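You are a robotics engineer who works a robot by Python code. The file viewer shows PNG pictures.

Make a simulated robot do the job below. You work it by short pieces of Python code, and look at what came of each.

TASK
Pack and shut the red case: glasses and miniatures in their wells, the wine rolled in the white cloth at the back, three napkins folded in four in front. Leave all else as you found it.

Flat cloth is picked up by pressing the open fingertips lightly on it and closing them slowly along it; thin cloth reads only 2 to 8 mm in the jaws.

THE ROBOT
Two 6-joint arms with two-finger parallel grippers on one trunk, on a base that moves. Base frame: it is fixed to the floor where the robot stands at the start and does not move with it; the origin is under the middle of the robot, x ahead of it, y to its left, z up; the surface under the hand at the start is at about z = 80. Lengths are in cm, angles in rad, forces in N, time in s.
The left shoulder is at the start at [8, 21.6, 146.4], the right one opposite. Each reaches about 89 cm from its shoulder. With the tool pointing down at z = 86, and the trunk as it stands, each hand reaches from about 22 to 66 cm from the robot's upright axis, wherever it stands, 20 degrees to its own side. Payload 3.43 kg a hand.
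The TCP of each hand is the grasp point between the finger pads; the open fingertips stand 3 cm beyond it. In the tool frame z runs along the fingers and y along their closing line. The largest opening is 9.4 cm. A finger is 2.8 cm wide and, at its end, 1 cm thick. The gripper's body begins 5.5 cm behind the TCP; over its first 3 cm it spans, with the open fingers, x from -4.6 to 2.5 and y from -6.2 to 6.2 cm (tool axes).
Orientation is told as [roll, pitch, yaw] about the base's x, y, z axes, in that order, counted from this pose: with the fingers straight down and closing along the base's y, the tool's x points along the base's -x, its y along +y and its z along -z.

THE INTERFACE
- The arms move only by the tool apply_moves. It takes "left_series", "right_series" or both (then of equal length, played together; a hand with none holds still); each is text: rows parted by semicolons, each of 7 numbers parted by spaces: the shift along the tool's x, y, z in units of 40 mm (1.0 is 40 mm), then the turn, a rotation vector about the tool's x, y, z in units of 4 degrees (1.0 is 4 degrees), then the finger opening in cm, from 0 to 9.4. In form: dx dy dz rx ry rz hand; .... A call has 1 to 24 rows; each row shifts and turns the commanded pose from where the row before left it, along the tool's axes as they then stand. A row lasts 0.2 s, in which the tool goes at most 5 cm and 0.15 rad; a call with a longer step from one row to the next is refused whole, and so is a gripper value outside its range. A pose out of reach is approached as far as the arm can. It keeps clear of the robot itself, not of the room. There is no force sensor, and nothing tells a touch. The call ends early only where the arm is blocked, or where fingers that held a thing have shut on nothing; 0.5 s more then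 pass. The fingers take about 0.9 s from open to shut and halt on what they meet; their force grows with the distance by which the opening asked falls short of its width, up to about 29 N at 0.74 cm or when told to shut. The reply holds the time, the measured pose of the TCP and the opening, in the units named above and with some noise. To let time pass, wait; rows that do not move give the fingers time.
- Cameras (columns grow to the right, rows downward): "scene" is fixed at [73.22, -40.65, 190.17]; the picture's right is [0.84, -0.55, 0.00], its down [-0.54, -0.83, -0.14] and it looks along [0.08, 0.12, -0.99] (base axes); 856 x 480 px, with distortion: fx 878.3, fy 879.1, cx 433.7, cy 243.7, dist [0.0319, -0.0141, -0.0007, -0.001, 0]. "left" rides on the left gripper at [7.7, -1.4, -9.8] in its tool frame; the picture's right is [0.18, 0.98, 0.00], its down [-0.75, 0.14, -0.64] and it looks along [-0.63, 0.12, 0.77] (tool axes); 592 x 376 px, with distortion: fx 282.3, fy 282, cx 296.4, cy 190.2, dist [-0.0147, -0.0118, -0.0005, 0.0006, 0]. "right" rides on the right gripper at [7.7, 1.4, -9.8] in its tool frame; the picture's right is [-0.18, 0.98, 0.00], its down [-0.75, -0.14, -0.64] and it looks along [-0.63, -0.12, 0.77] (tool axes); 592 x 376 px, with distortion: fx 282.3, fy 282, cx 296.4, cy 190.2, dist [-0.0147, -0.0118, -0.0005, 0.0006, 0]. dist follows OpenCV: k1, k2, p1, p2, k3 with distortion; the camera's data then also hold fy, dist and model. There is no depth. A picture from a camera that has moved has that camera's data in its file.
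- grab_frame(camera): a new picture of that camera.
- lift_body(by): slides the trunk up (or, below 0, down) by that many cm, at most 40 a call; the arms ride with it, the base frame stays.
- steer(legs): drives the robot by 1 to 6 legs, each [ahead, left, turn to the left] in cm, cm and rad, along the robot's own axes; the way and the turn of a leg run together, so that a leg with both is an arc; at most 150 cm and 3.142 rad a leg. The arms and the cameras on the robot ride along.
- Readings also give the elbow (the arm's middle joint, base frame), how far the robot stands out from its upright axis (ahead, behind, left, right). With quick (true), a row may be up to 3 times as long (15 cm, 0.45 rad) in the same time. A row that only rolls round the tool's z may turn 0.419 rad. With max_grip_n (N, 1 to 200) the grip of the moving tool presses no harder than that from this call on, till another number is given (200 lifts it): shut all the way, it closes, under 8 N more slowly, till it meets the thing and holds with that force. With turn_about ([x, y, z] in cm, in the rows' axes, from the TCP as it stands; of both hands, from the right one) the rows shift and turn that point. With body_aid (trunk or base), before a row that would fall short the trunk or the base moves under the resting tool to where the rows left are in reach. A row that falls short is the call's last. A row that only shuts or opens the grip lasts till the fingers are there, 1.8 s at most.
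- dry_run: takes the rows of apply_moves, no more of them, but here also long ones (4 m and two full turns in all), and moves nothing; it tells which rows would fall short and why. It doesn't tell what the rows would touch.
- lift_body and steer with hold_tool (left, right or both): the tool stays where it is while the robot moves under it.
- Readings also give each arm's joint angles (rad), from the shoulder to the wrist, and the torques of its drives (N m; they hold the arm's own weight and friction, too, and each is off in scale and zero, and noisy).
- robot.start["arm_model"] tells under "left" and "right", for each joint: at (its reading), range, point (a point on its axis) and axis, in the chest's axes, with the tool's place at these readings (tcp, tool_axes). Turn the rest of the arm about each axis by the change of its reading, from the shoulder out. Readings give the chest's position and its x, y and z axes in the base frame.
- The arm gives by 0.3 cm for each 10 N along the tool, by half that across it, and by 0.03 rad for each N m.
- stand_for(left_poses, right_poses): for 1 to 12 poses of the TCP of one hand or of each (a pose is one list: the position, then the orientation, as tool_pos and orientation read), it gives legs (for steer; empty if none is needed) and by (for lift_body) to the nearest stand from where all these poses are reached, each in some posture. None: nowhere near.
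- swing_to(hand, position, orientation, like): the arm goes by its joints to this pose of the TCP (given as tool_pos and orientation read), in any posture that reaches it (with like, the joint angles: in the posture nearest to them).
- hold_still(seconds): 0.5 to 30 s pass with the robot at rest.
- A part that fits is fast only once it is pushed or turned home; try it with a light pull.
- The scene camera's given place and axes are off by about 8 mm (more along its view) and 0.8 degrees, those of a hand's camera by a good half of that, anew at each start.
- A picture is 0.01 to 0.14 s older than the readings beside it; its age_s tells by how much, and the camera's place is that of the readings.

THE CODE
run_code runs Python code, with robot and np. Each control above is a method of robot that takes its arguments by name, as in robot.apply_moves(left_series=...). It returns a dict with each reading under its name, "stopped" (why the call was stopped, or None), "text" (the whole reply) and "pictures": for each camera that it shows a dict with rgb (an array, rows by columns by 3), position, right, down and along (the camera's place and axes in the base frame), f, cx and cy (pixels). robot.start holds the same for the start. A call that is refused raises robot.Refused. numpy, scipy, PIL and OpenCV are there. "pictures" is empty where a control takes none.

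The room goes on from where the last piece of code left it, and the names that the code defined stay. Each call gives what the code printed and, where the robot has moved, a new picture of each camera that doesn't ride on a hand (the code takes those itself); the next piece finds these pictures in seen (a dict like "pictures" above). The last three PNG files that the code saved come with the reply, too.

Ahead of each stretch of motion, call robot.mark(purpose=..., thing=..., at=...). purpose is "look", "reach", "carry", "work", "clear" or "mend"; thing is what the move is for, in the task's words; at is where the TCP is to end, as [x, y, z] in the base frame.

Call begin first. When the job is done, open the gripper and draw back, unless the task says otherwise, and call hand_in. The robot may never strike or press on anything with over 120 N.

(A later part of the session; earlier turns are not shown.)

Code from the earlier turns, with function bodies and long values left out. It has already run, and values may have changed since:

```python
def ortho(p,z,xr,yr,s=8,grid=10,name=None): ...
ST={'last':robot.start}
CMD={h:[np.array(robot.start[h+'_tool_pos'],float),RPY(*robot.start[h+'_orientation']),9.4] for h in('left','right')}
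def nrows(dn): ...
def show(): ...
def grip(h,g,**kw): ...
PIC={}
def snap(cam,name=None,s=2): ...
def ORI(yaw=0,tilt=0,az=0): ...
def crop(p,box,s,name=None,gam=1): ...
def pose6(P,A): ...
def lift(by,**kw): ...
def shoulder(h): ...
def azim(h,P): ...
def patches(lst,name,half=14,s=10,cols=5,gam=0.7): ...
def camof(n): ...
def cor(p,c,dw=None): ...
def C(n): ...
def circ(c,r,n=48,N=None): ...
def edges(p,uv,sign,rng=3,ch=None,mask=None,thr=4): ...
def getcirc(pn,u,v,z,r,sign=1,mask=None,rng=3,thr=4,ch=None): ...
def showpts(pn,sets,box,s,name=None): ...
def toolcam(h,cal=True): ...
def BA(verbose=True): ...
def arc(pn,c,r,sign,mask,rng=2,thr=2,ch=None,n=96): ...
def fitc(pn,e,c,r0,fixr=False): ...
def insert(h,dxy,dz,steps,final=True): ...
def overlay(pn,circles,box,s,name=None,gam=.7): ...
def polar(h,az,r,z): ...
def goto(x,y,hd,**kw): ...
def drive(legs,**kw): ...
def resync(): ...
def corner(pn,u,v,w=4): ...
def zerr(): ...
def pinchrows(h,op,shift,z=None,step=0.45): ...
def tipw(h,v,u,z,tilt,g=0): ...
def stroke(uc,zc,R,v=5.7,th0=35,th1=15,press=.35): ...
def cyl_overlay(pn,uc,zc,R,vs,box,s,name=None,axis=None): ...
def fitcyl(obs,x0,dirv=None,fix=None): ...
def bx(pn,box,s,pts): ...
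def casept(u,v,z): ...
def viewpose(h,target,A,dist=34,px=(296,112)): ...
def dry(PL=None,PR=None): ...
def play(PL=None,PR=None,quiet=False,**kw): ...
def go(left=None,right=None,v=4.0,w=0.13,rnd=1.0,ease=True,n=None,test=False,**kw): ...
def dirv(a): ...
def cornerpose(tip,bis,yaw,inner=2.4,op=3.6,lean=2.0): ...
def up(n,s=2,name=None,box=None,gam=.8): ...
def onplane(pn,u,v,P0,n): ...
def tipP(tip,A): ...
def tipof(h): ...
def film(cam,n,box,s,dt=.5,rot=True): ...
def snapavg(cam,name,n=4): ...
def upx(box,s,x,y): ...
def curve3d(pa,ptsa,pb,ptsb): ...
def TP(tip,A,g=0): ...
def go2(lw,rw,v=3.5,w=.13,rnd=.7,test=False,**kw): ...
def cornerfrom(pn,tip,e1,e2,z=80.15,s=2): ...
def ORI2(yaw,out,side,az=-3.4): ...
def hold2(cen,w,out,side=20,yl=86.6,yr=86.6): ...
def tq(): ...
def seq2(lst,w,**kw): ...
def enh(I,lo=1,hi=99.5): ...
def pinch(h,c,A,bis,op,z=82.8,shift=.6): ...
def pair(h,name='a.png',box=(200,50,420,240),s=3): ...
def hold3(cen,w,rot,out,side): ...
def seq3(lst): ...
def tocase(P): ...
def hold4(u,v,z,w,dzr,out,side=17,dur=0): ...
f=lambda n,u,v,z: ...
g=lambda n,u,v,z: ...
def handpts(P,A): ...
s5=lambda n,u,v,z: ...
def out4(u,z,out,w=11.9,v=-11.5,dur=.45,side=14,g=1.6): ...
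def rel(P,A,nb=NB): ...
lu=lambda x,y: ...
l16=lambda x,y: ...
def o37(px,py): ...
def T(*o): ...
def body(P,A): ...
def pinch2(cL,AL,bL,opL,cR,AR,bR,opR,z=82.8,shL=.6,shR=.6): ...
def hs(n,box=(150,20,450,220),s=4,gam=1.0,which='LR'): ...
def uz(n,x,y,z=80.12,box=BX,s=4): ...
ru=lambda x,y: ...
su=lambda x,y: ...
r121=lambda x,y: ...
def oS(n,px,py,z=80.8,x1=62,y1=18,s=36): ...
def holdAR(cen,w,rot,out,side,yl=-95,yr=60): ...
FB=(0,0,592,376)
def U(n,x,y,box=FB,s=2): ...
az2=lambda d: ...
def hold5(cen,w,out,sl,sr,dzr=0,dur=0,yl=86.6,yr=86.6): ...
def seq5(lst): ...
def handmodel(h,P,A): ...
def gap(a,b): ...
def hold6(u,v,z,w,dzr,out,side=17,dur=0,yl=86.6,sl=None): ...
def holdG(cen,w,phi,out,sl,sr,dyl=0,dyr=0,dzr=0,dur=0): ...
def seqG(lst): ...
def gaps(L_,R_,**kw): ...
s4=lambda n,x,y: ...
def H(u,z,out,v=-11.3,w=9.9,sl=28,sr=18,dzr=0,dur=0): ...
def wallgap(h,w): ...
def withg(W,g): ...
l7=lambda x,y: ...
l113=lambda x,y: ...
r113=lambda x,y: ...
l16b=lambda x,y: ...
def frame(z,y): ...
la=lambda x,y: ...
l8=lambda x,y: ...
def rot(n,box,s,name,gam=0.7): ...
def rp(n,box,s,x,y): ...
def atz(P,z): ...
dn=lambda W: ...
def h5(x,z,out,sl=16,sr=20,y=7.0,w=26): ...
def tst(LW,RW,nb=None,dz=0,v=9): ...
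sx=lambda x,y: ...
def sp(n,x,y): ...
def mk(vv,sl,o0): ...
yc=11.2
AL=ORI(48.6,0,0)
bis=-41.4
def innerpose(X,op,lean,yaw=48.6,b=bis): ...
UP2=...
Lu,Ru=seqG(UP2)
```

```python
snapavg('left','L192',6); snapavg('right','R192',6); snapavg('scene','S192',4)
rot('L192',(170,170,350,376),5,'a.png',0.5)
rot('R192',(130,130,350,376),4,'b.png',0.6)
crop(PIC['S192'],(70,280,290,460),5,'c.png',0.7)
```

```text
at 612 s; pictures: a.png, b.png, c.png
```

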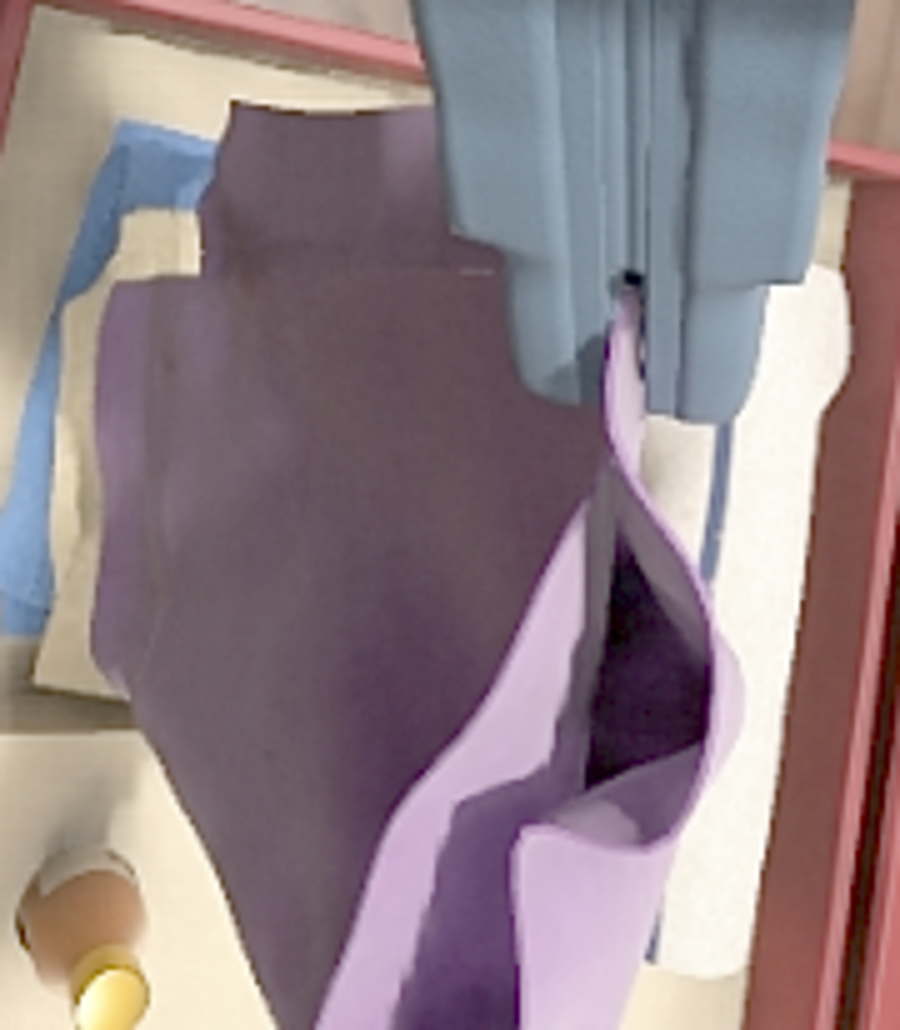

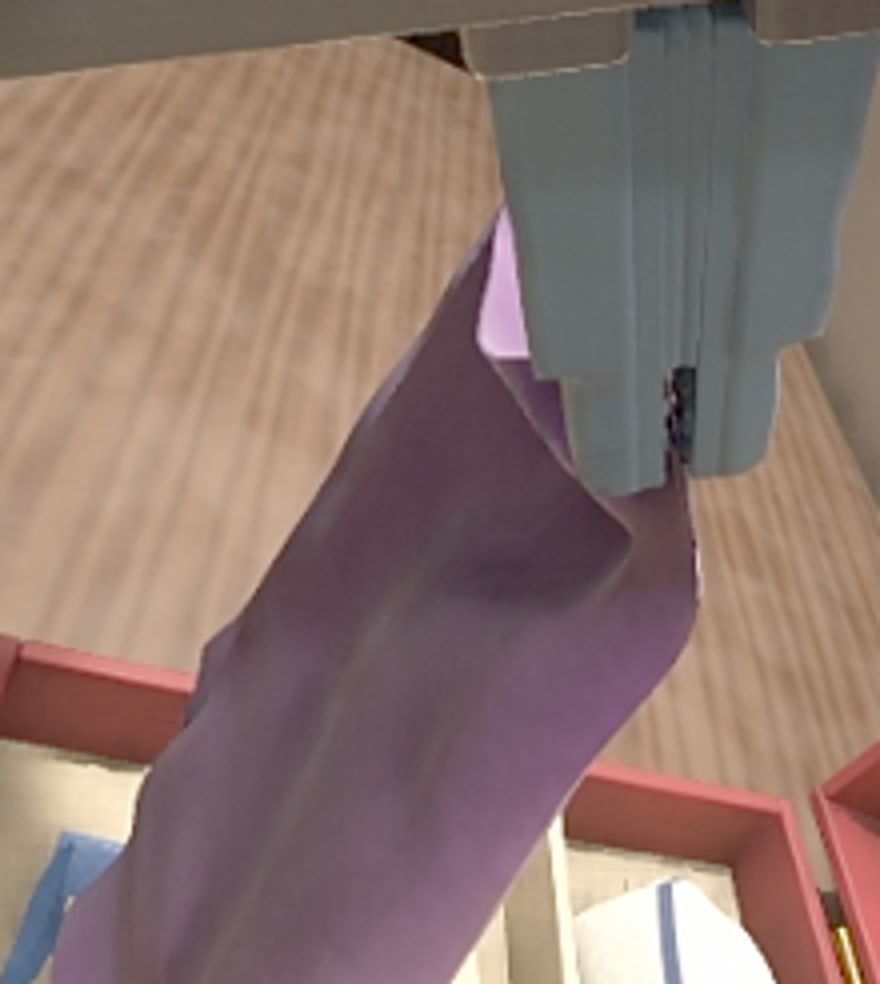

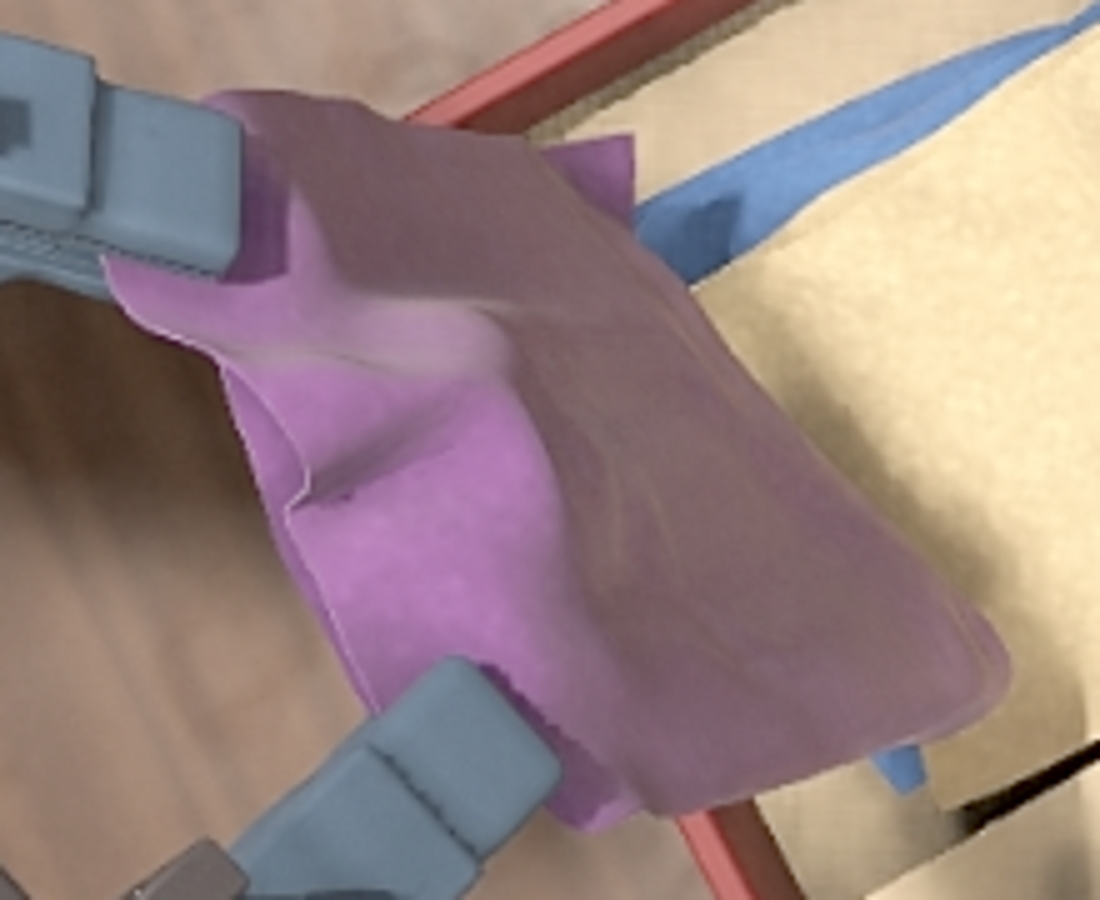

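```python
OUT2=[((60,-10,114.2),10,86.6,34,27,19),((75,yc,111),9.9,86.6,30,24,22)]
DOWN=[((75.5,yc,106.8),9.9,86.6,26,24,22),((71,yc,103),9.8,86.6,21,22,23),((63,yc,97),9.7,86.6,13,18,26,-8,5),((55,yc,90),9.5,86.6,4,12,31,-20,14),((50.5,yc,84.5),9.4,86.6,-2,5,36,-32,22),((48.6,yc,81.7),9.3,86.6,-3,1,38,-38,25)]
if go2(*seqG(OUT2+DOWN),v=3.3,test=True):
    robot.mark(purpose='mend',thing='purple napkin: back to the table to line up its two held corners',at=[48.6,yc,84.7])
    go2(*seqG(OUT2+DOWN),v=3.3,quiet=True)
    t0=tipof('left'); o=-dirv(bis)
    go(left=[TP(t0+o*1.0-[0,0,0.5],AL,2.0),TP(t0+o*3.0-[0,0,0.6],AL,4.2),TP(t0+o*3.4+[0,0,2.6],AL,4.2)],v=1.0,rnd=.4)
    snapavg('left','L193',4); rot('L193',(200,190,420,376),5,'a.png',0.5)
    ortho(C('L193'),80.2,(40,56),(8,24),s=55,grid=1,name='b.png')
    snapavg('scene','S193',2); crop(PIC['S193'],(0,60,110,190),8,'c.png',0.7)
```

```text
27 rows; tip distance [ 9.3 10. ] every row is in reach
27 rows; tip distance [ 9.3 10. ] every row is in reach
left [45.88 18.01 87.37] [ 0.1  0.  48.6] g 4.22 err [-0.24 -0.04  0.07] 0.002 q [-0.192, -0.271, 0.0, 1.838, 0.0, -1.569, 1.089]
right [48.2   4.6  84.05] [-15.1 -35.2 115.4] g 0.2 err [-0.14 -0.11 -0.01] 0.004 q [-0.405, -0.065, 0.0, 1.401, 0.677, -1.173, -1.792]
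t 621.1 base [11.65, 3.19, -0.051] chest [11.94, 3.0, 147.58] stopped None
at 621 s; pictures: scene, a.png, b.png, c.png
```

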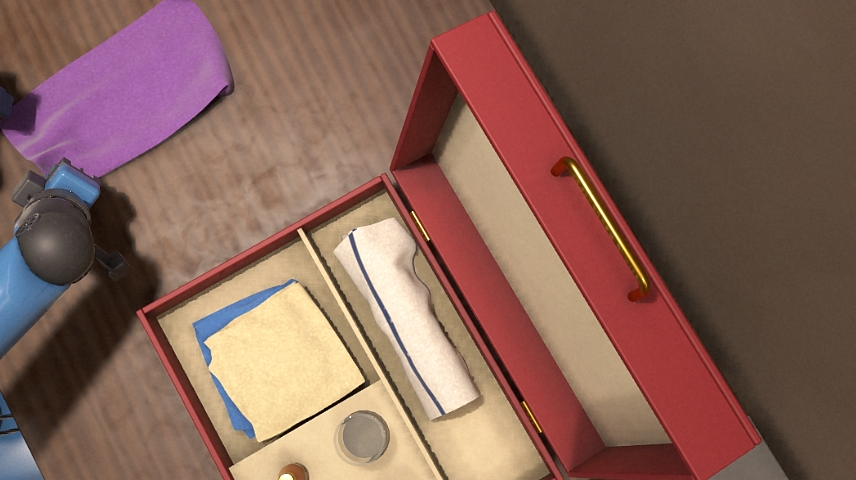

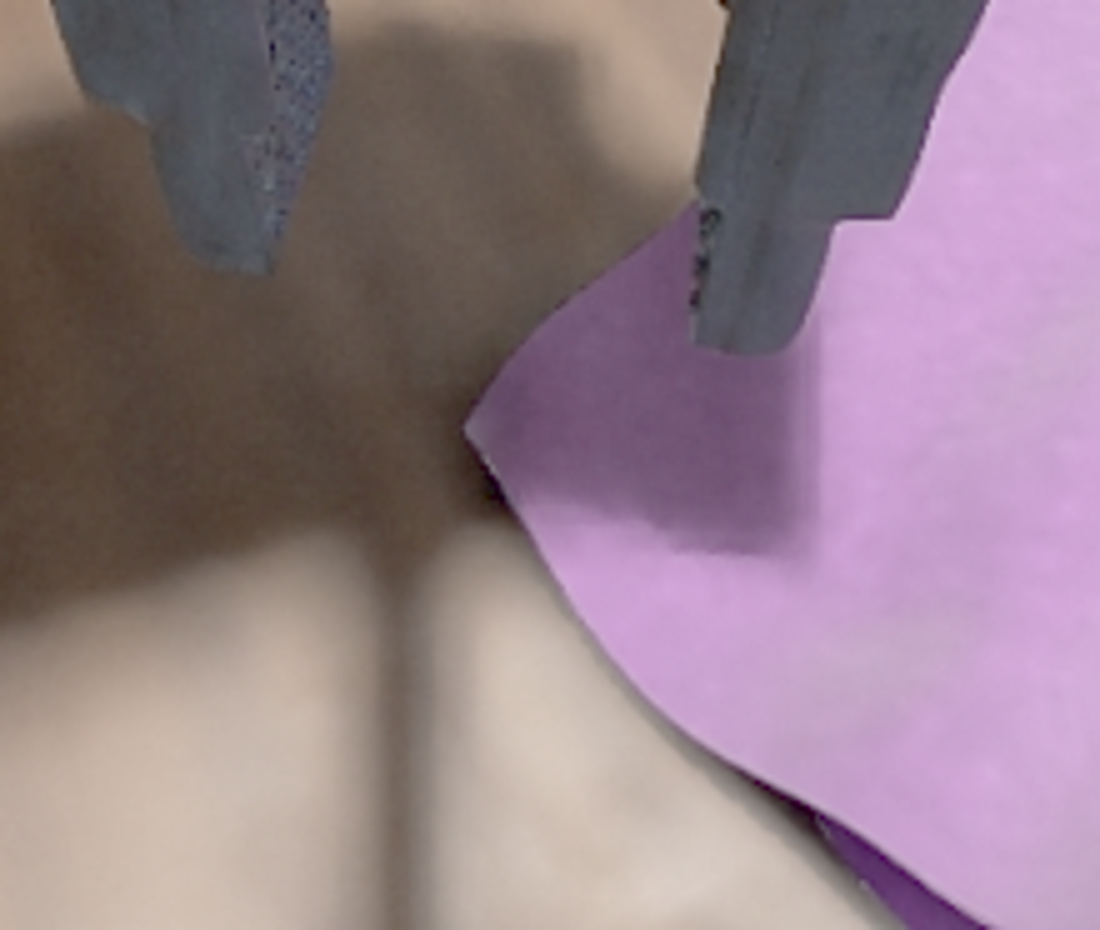

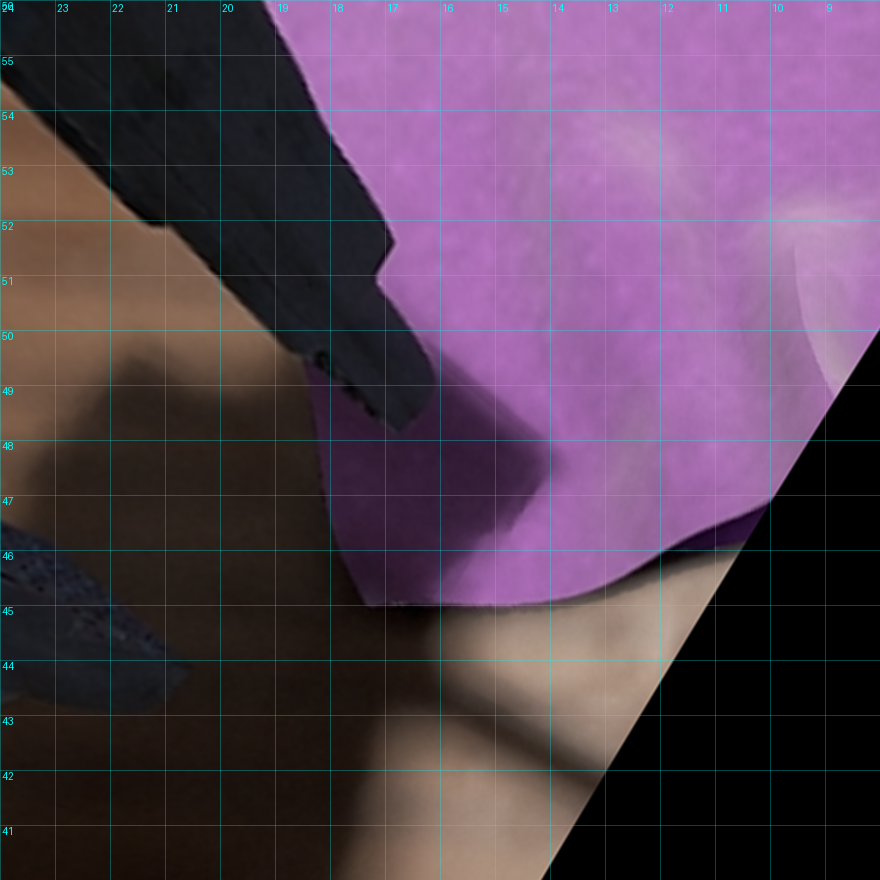

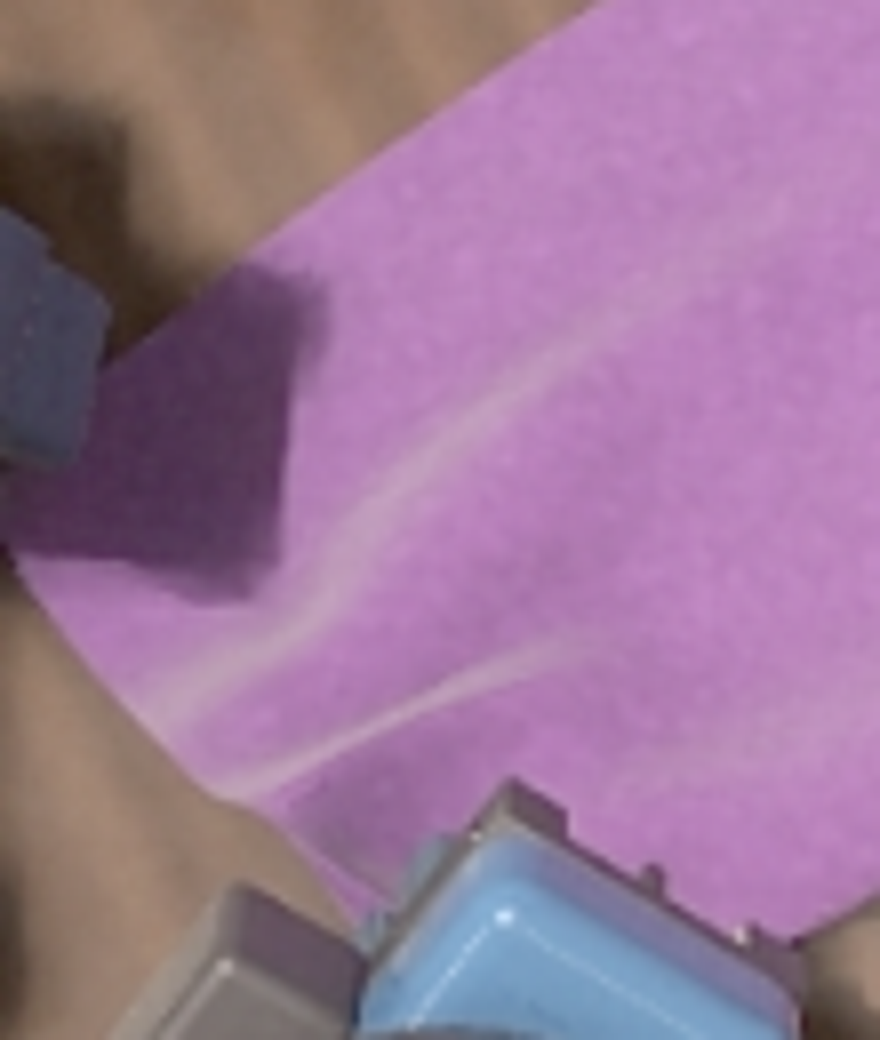

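```python
b2=-33; y2=57
PLp,ALp=cornerpose(np.array([44.85,17.8]),b2,y2,2.7,4.2,2)
print(gap((atz(PLp,82.8)+dirv(b2)*1.9,ALp,0),tuple(CMD['right'])))
robot.mark(purpose='mend',thing='purple napkin: top corner alone',at=[float(PLp[0]),float(PLp[1]),82.8])
go(left=[(atz(PLp,84.0),ALp,4.2)],v=2.0,quiet=True)
go(left=[(atz(PLp,82.85),ALp,4.2)],v=.5,quiet=True)
snapavg('left','L194',3); rot('L194',(200,190,420,376),5,'a.png',0.5)
ortho(C('L194'),80.2,(41,55),(9,23),s=62,grid=1,name='b.png')
```

```text
3.0
at 623 s; pictures: scene, a.png, b.png
```

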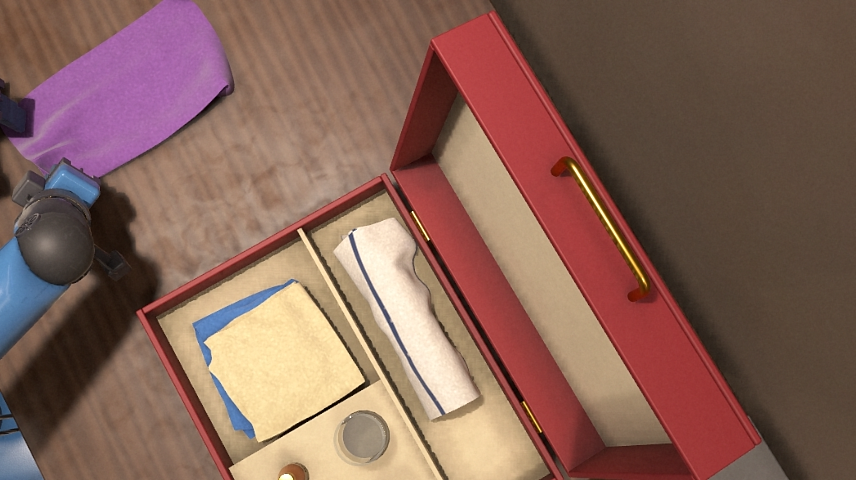

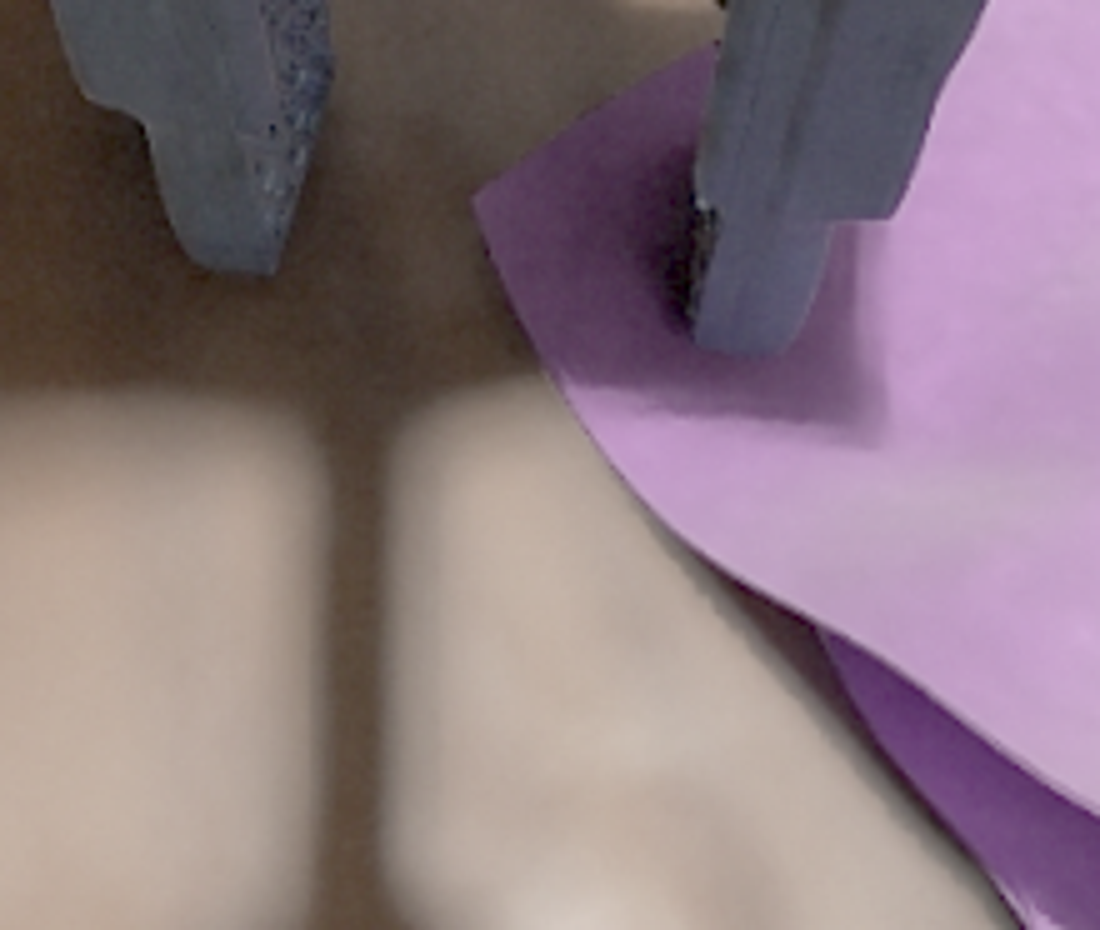

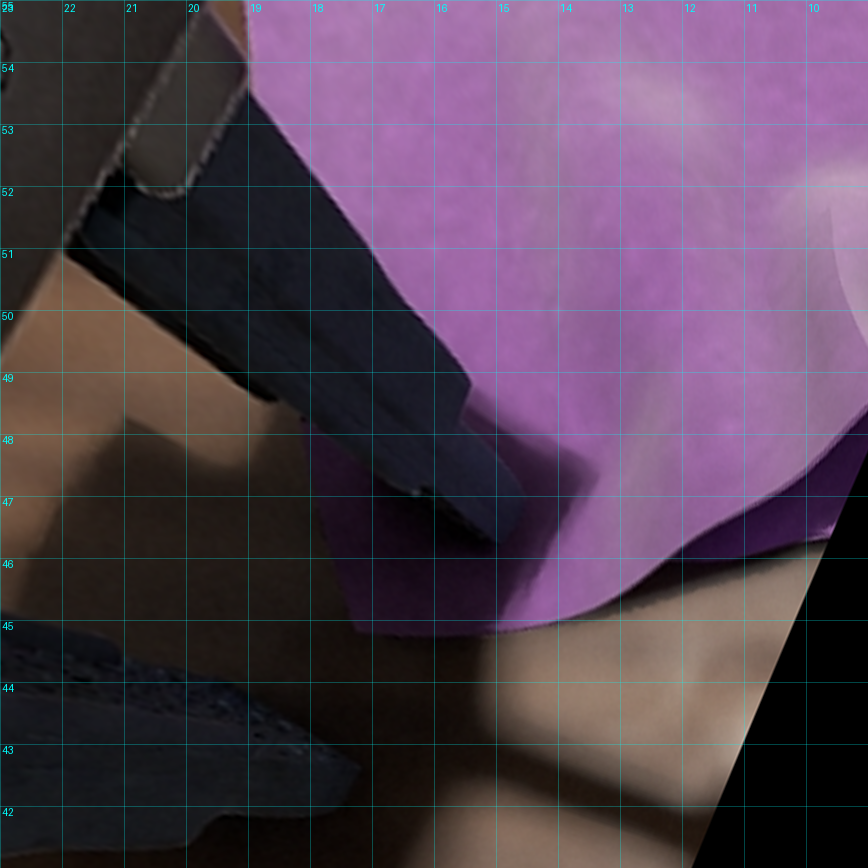

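```python
play(pinchrows('left',4.2,dirv(b2)*1.8,82.75,step=0.6),None)
print(tipof('left'))
if ST['last']['left_grip_width']>0.1:
    P,A,_=CMD['left']
    go(left=[(P+[0,0,3.0]+dirv(b2)*1.2,A,0),(P+[3.6,-1.3,3.0],A,0)],v=1.5)
    snapavg('left','L195',4); rot('L195',(180,170,400,376),5,'a.png',0.55)
    ortho(C('L195'),80.15,(41,55),(9,23),s=62,grid=1,name='b.png')
    snapavg('scene','S195',3); crop(PIC['S195'],(0,60,110,190),8,'c.png',0.6)
    print(tipof('left'))
```

```text
left [46.54 16.52 83.15] [-2.  -0.2 56.9] g 0.14 err [-0.24 -0.03  0.4 ] 0.004 q [-0.234, -0.239, 0.0, 1.676, 0.007, -1.403, 1.276]
right [48.15  4.6  84.07] [-15.1 -35.2 115.4] g 0.2 err [-0.19 -0.11  0.01] 0.004 q [-0.405, -0.065, 0.0, 1.401, 0.677, -1.173, -1.792]
t 625.0 base [11.65, 3.19, -0.051] chest [11.84, 2.99, 147.59] stopped None
[46.63284981 16.47019727 80.1518508 ]
left [50.24 15.28 85.73] [-1.9 -0.2 57. ] g 0.14 err [-0.14  0.03 -0.02] 0.004 q [-0.241, -0.15, 0.0, 1.681, 0.007, -1.497, 1.285]
right [48.22  4.6  84.05] [-15.1 -35.2 115.4] g 0.2 err [-0.12 -0.11 -0.01] 0.004 q [-0.405, -0.065, 0.0, 1.401, 0.677, -1.173, -1.792]
t 626.9 base [11.65, 3.19, -0.051] chest [11.97, 3.0, 147.58] stopped None
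[50.32791992 15.23364871 82.73164684]
at 627 s; pictures: scene, a.png, b.png, c.png
```

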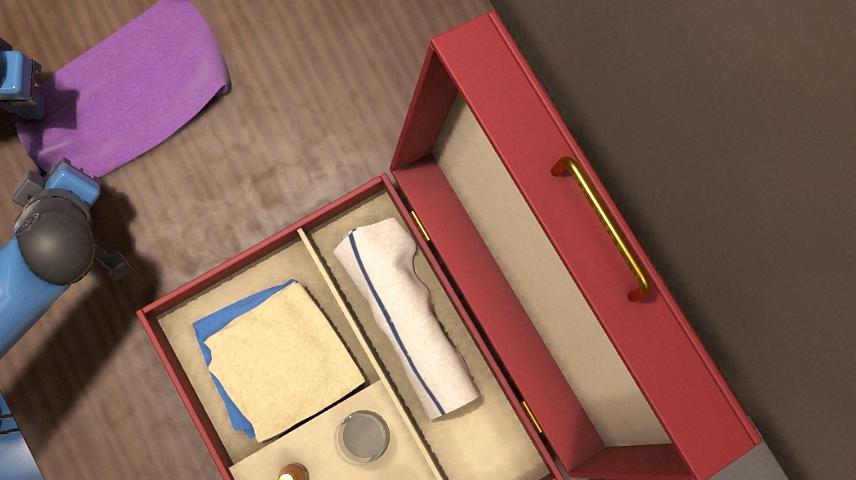

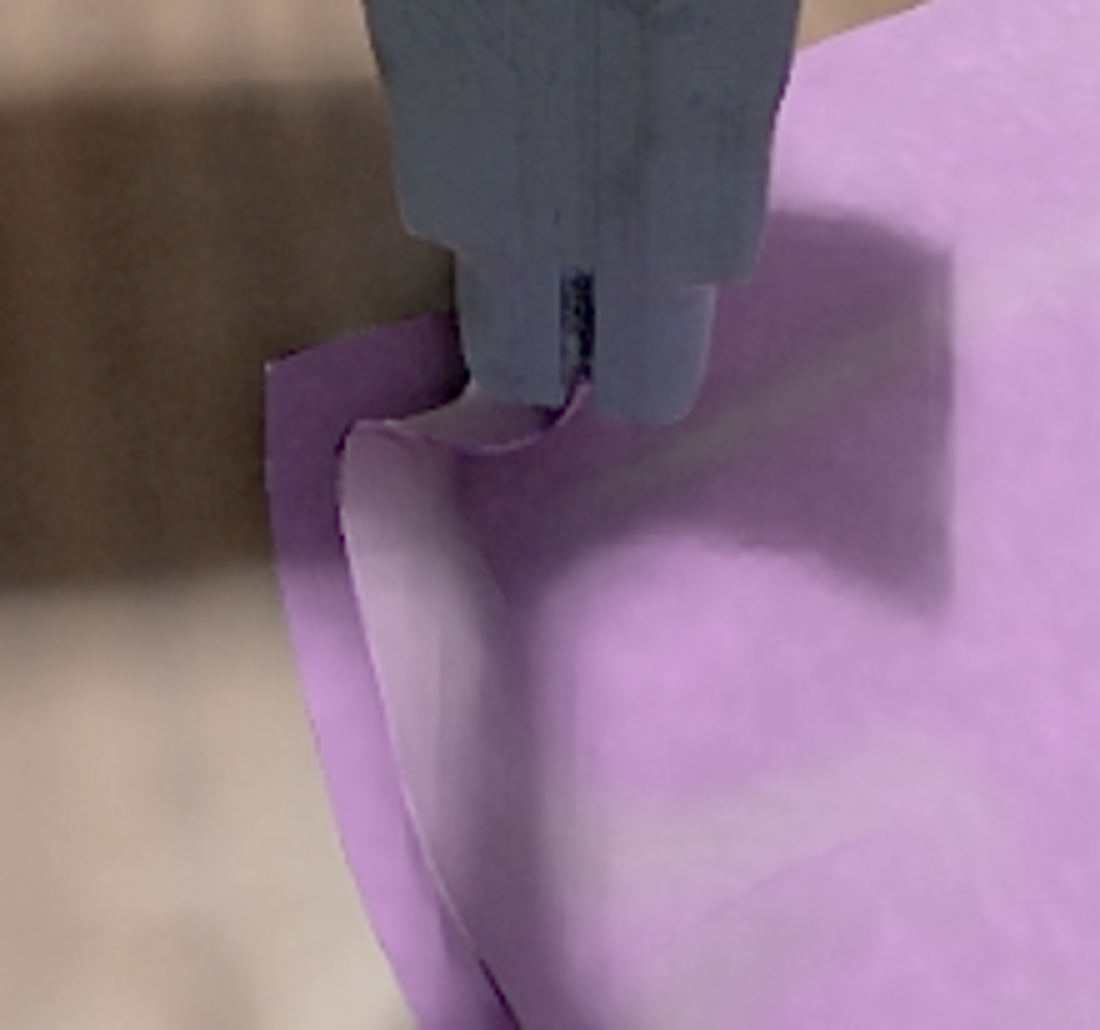

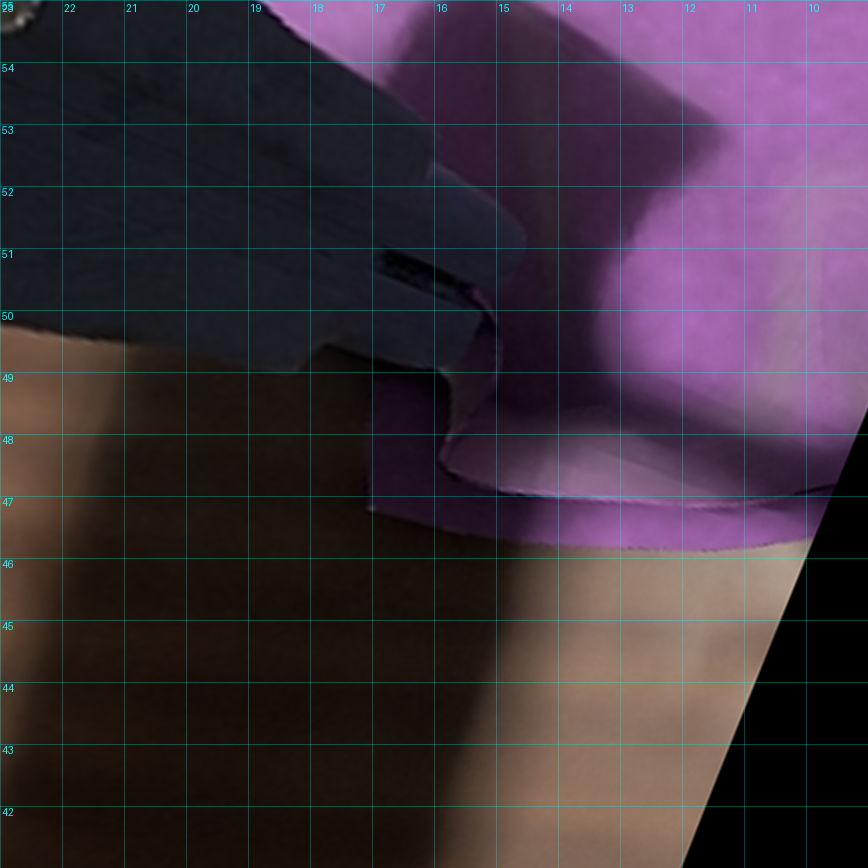

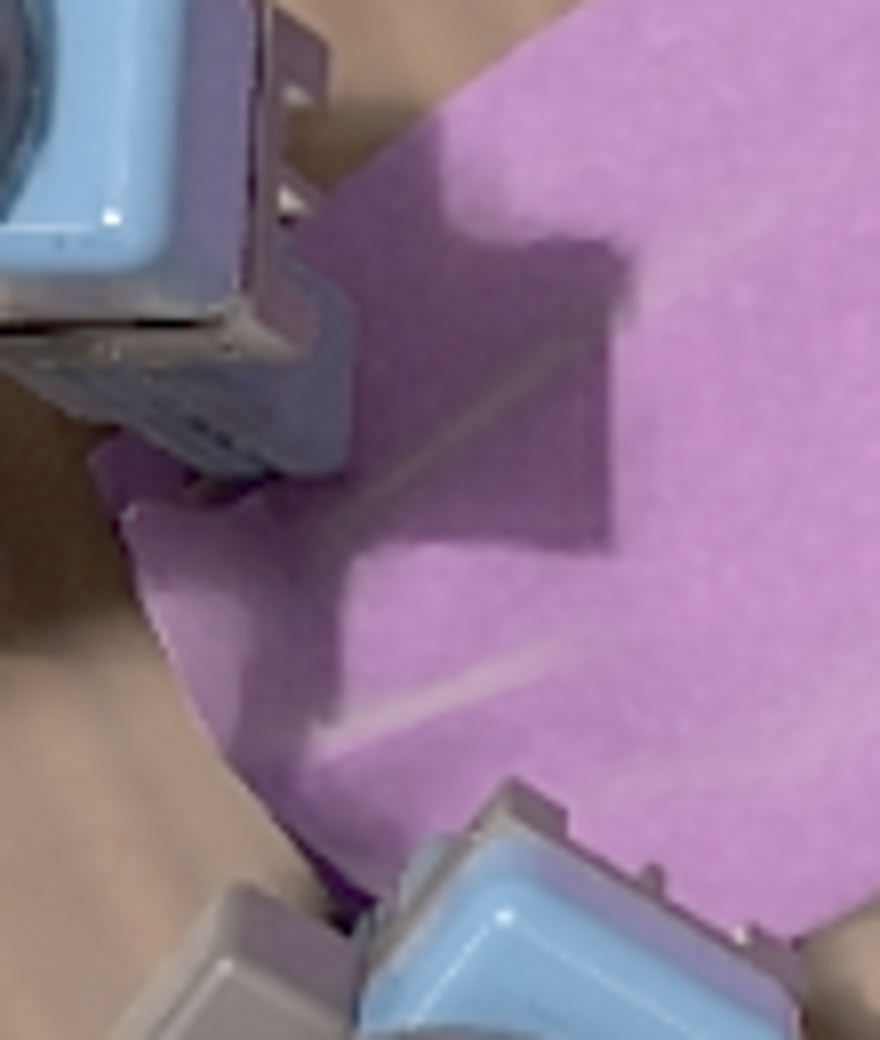

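```python
ip=lambda X,op,lean: innerpose(X,op,lean,y2,b2)
Wp=[ip((47.6,16.1,82.4),0,0),ip((47.3,16.2,81.0),0,2),ip((47.8,16.1,80.62),0,-2),ip((50.9,15.4,80.55),0,-6)]
print([gap(w_,tuple(CMD['right'])) for w_ in Wp])
robot.mark(purpose='mend',thing='purple napkin: slide the top corner back over the lower one',at=[50.9,15.4,83.6])
go(left=Wp,v=1.0,rnd=0.4)
snapavg('left','L196',4); rot('L196',(180,170,400,376),5,'a.png',0.5)
ortho(C('L196'),80.15,(41,55),(9,23),s=62,grid=1,name='b.png')
snapavg('scene','S196',3); crop(PIC['S196'],(0,60,110,190),8,'c.png',0.6)
print(tipof('left'))
```

```text
[2.5, 3.1, 2.0, 0.4]
left [50.99 15.26 83.57] [ 5.8 -0.2 57. ] g 0.14 err [-0.17  0.03  0.04] 0.005 q [-0.258, -0.045, 0.0, 1.504, -0.03, -1.555, 1.304]
right [48.23  4.59 84.04] [-15.1 -35.2 115.4] g 0.2 err [-0.11 -0.12 -0.02] 0.004 q [-0.405, -0.065, 0.0, 1.401, 0.677, -1.173, -1.792]
t 629.3 base [11.65, 3.19, -0.051] chest [11.99, 2.98, 147.58] stopped None
[50.74116344 15.43221437 80.58530193]
at 630 s; pictures: scene, a.png, b.png, c.png
```

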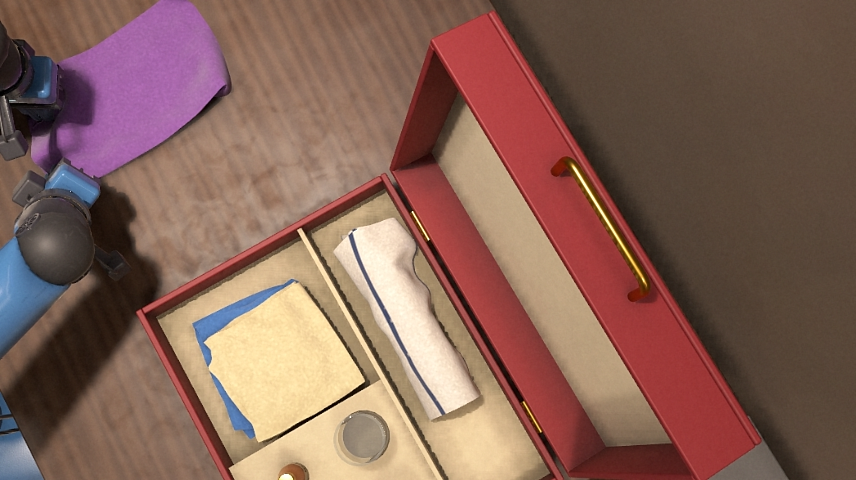

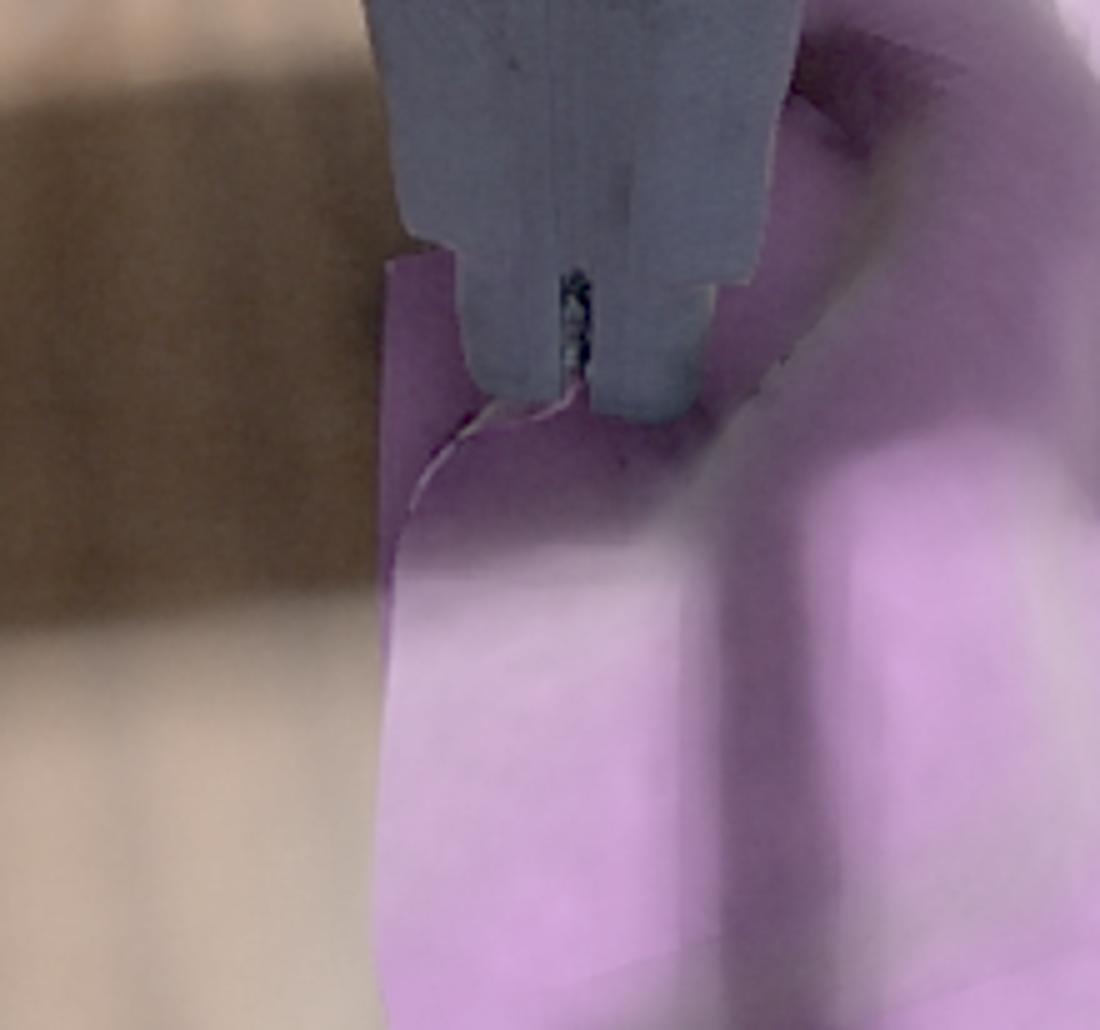

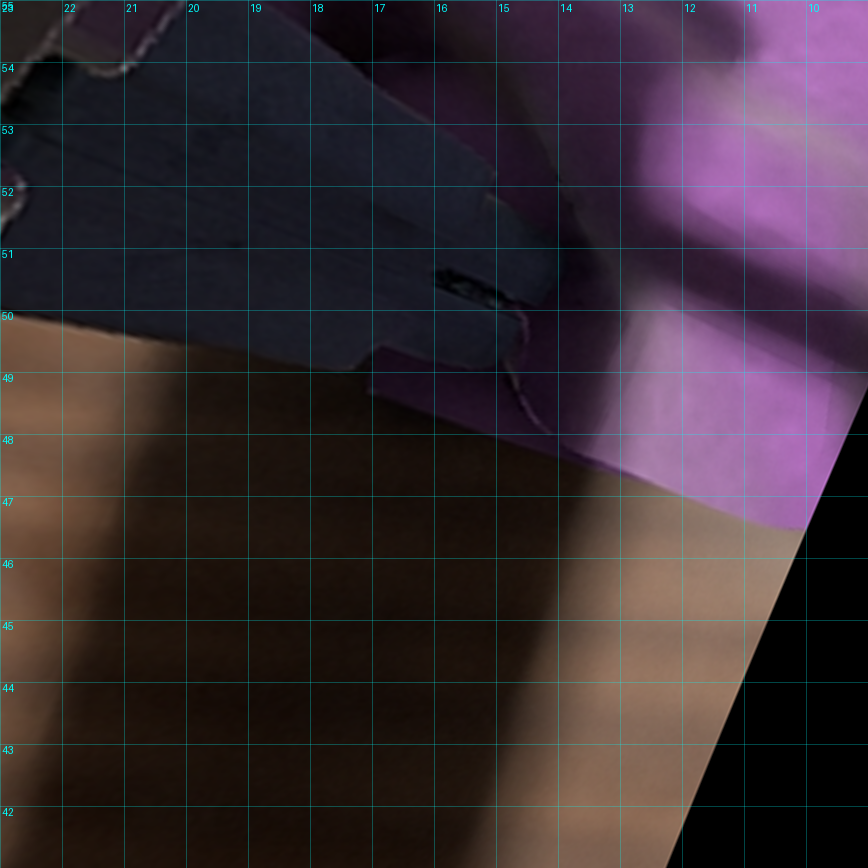

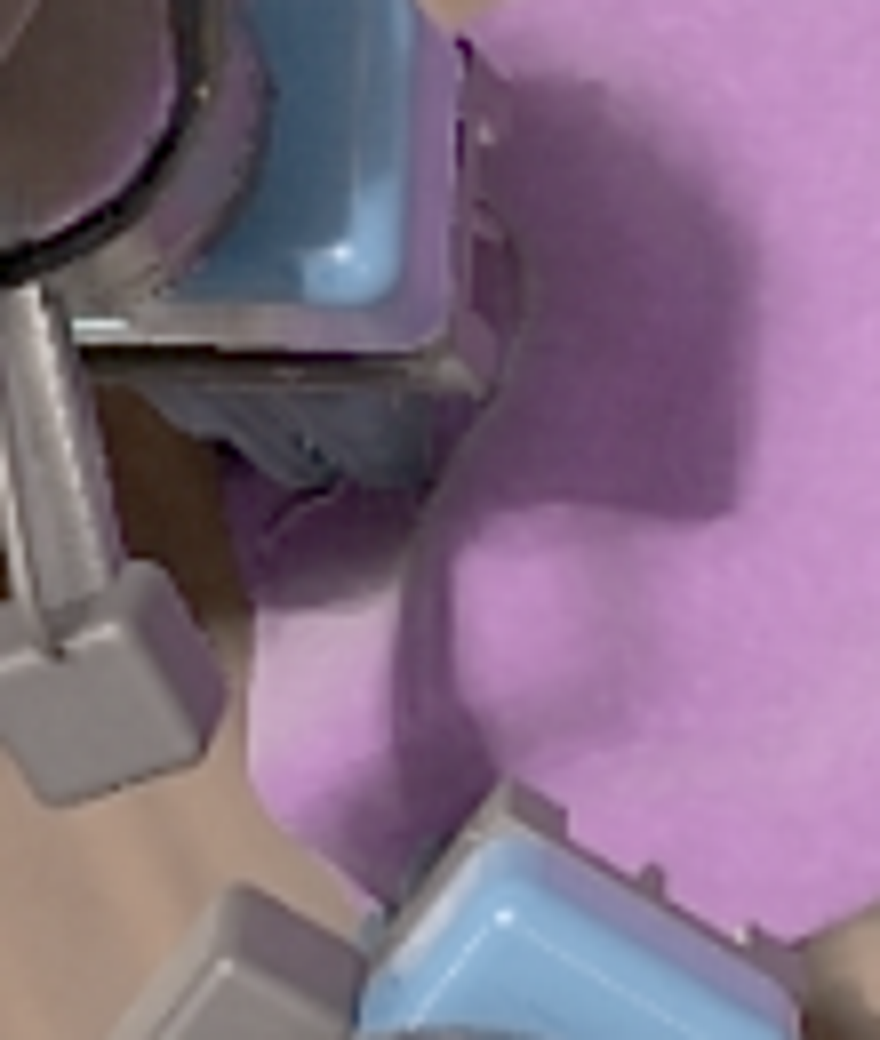

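```python
Wp=[ip((50.0,15.6,82.2),0,18),ip((50.6,15.5,82.6),0,36),ip((52.3,15.0,82.3),0,42)]
print([gap(w_,tuple(CMD['right'])) for w_ in Wp])
if go2(Wp,[tuple(CMD['right'])]*3,v=1.2,test=True):
    go(left=Wp,v=1.2,rnd=0.5)
    snapavg('left','L197',4); rot('L197',(150,150,420,376),4,'a.png',0.5)
    ortho(C('L197'),80.15,(42,58),(8,24),s=55,grid=1,name='b.png')
    snapavg('scene','S197',3); crop(PIC['S197'],(0,50,120,190),8,'c.png',0.6)
    print(tipof('left'))
```

```text
[4.6, 6.9, 6.6]
8 rows; tip distance [9.2 9.4] every row is in reach
left [50.41 16.09 84.57] [-41.9   0.1  56.9] g 0.14 err [-0.21 -0.    0.04] 0.003 q [0.017, -0.415, 0.0, 1.681, 0.572, -0.695, 0.688]
right [48.22  4.61 84.04] [-15.1 -35.2 115.4] g 0.2 err [-0.12 -0.1  -0.02] 0.004 q [-0.405, -0.065, 0.0, 1.401, 0.677, -1.173, -1.792]
t 632.1 base [11.65, 3.19, -0.051] chest [11.96, 3.0, 147.58] stopped None
[52.08527861 14.99234645 82.33648299]
at 632 s; pictures: scene, a.png, b.png, c.png
```

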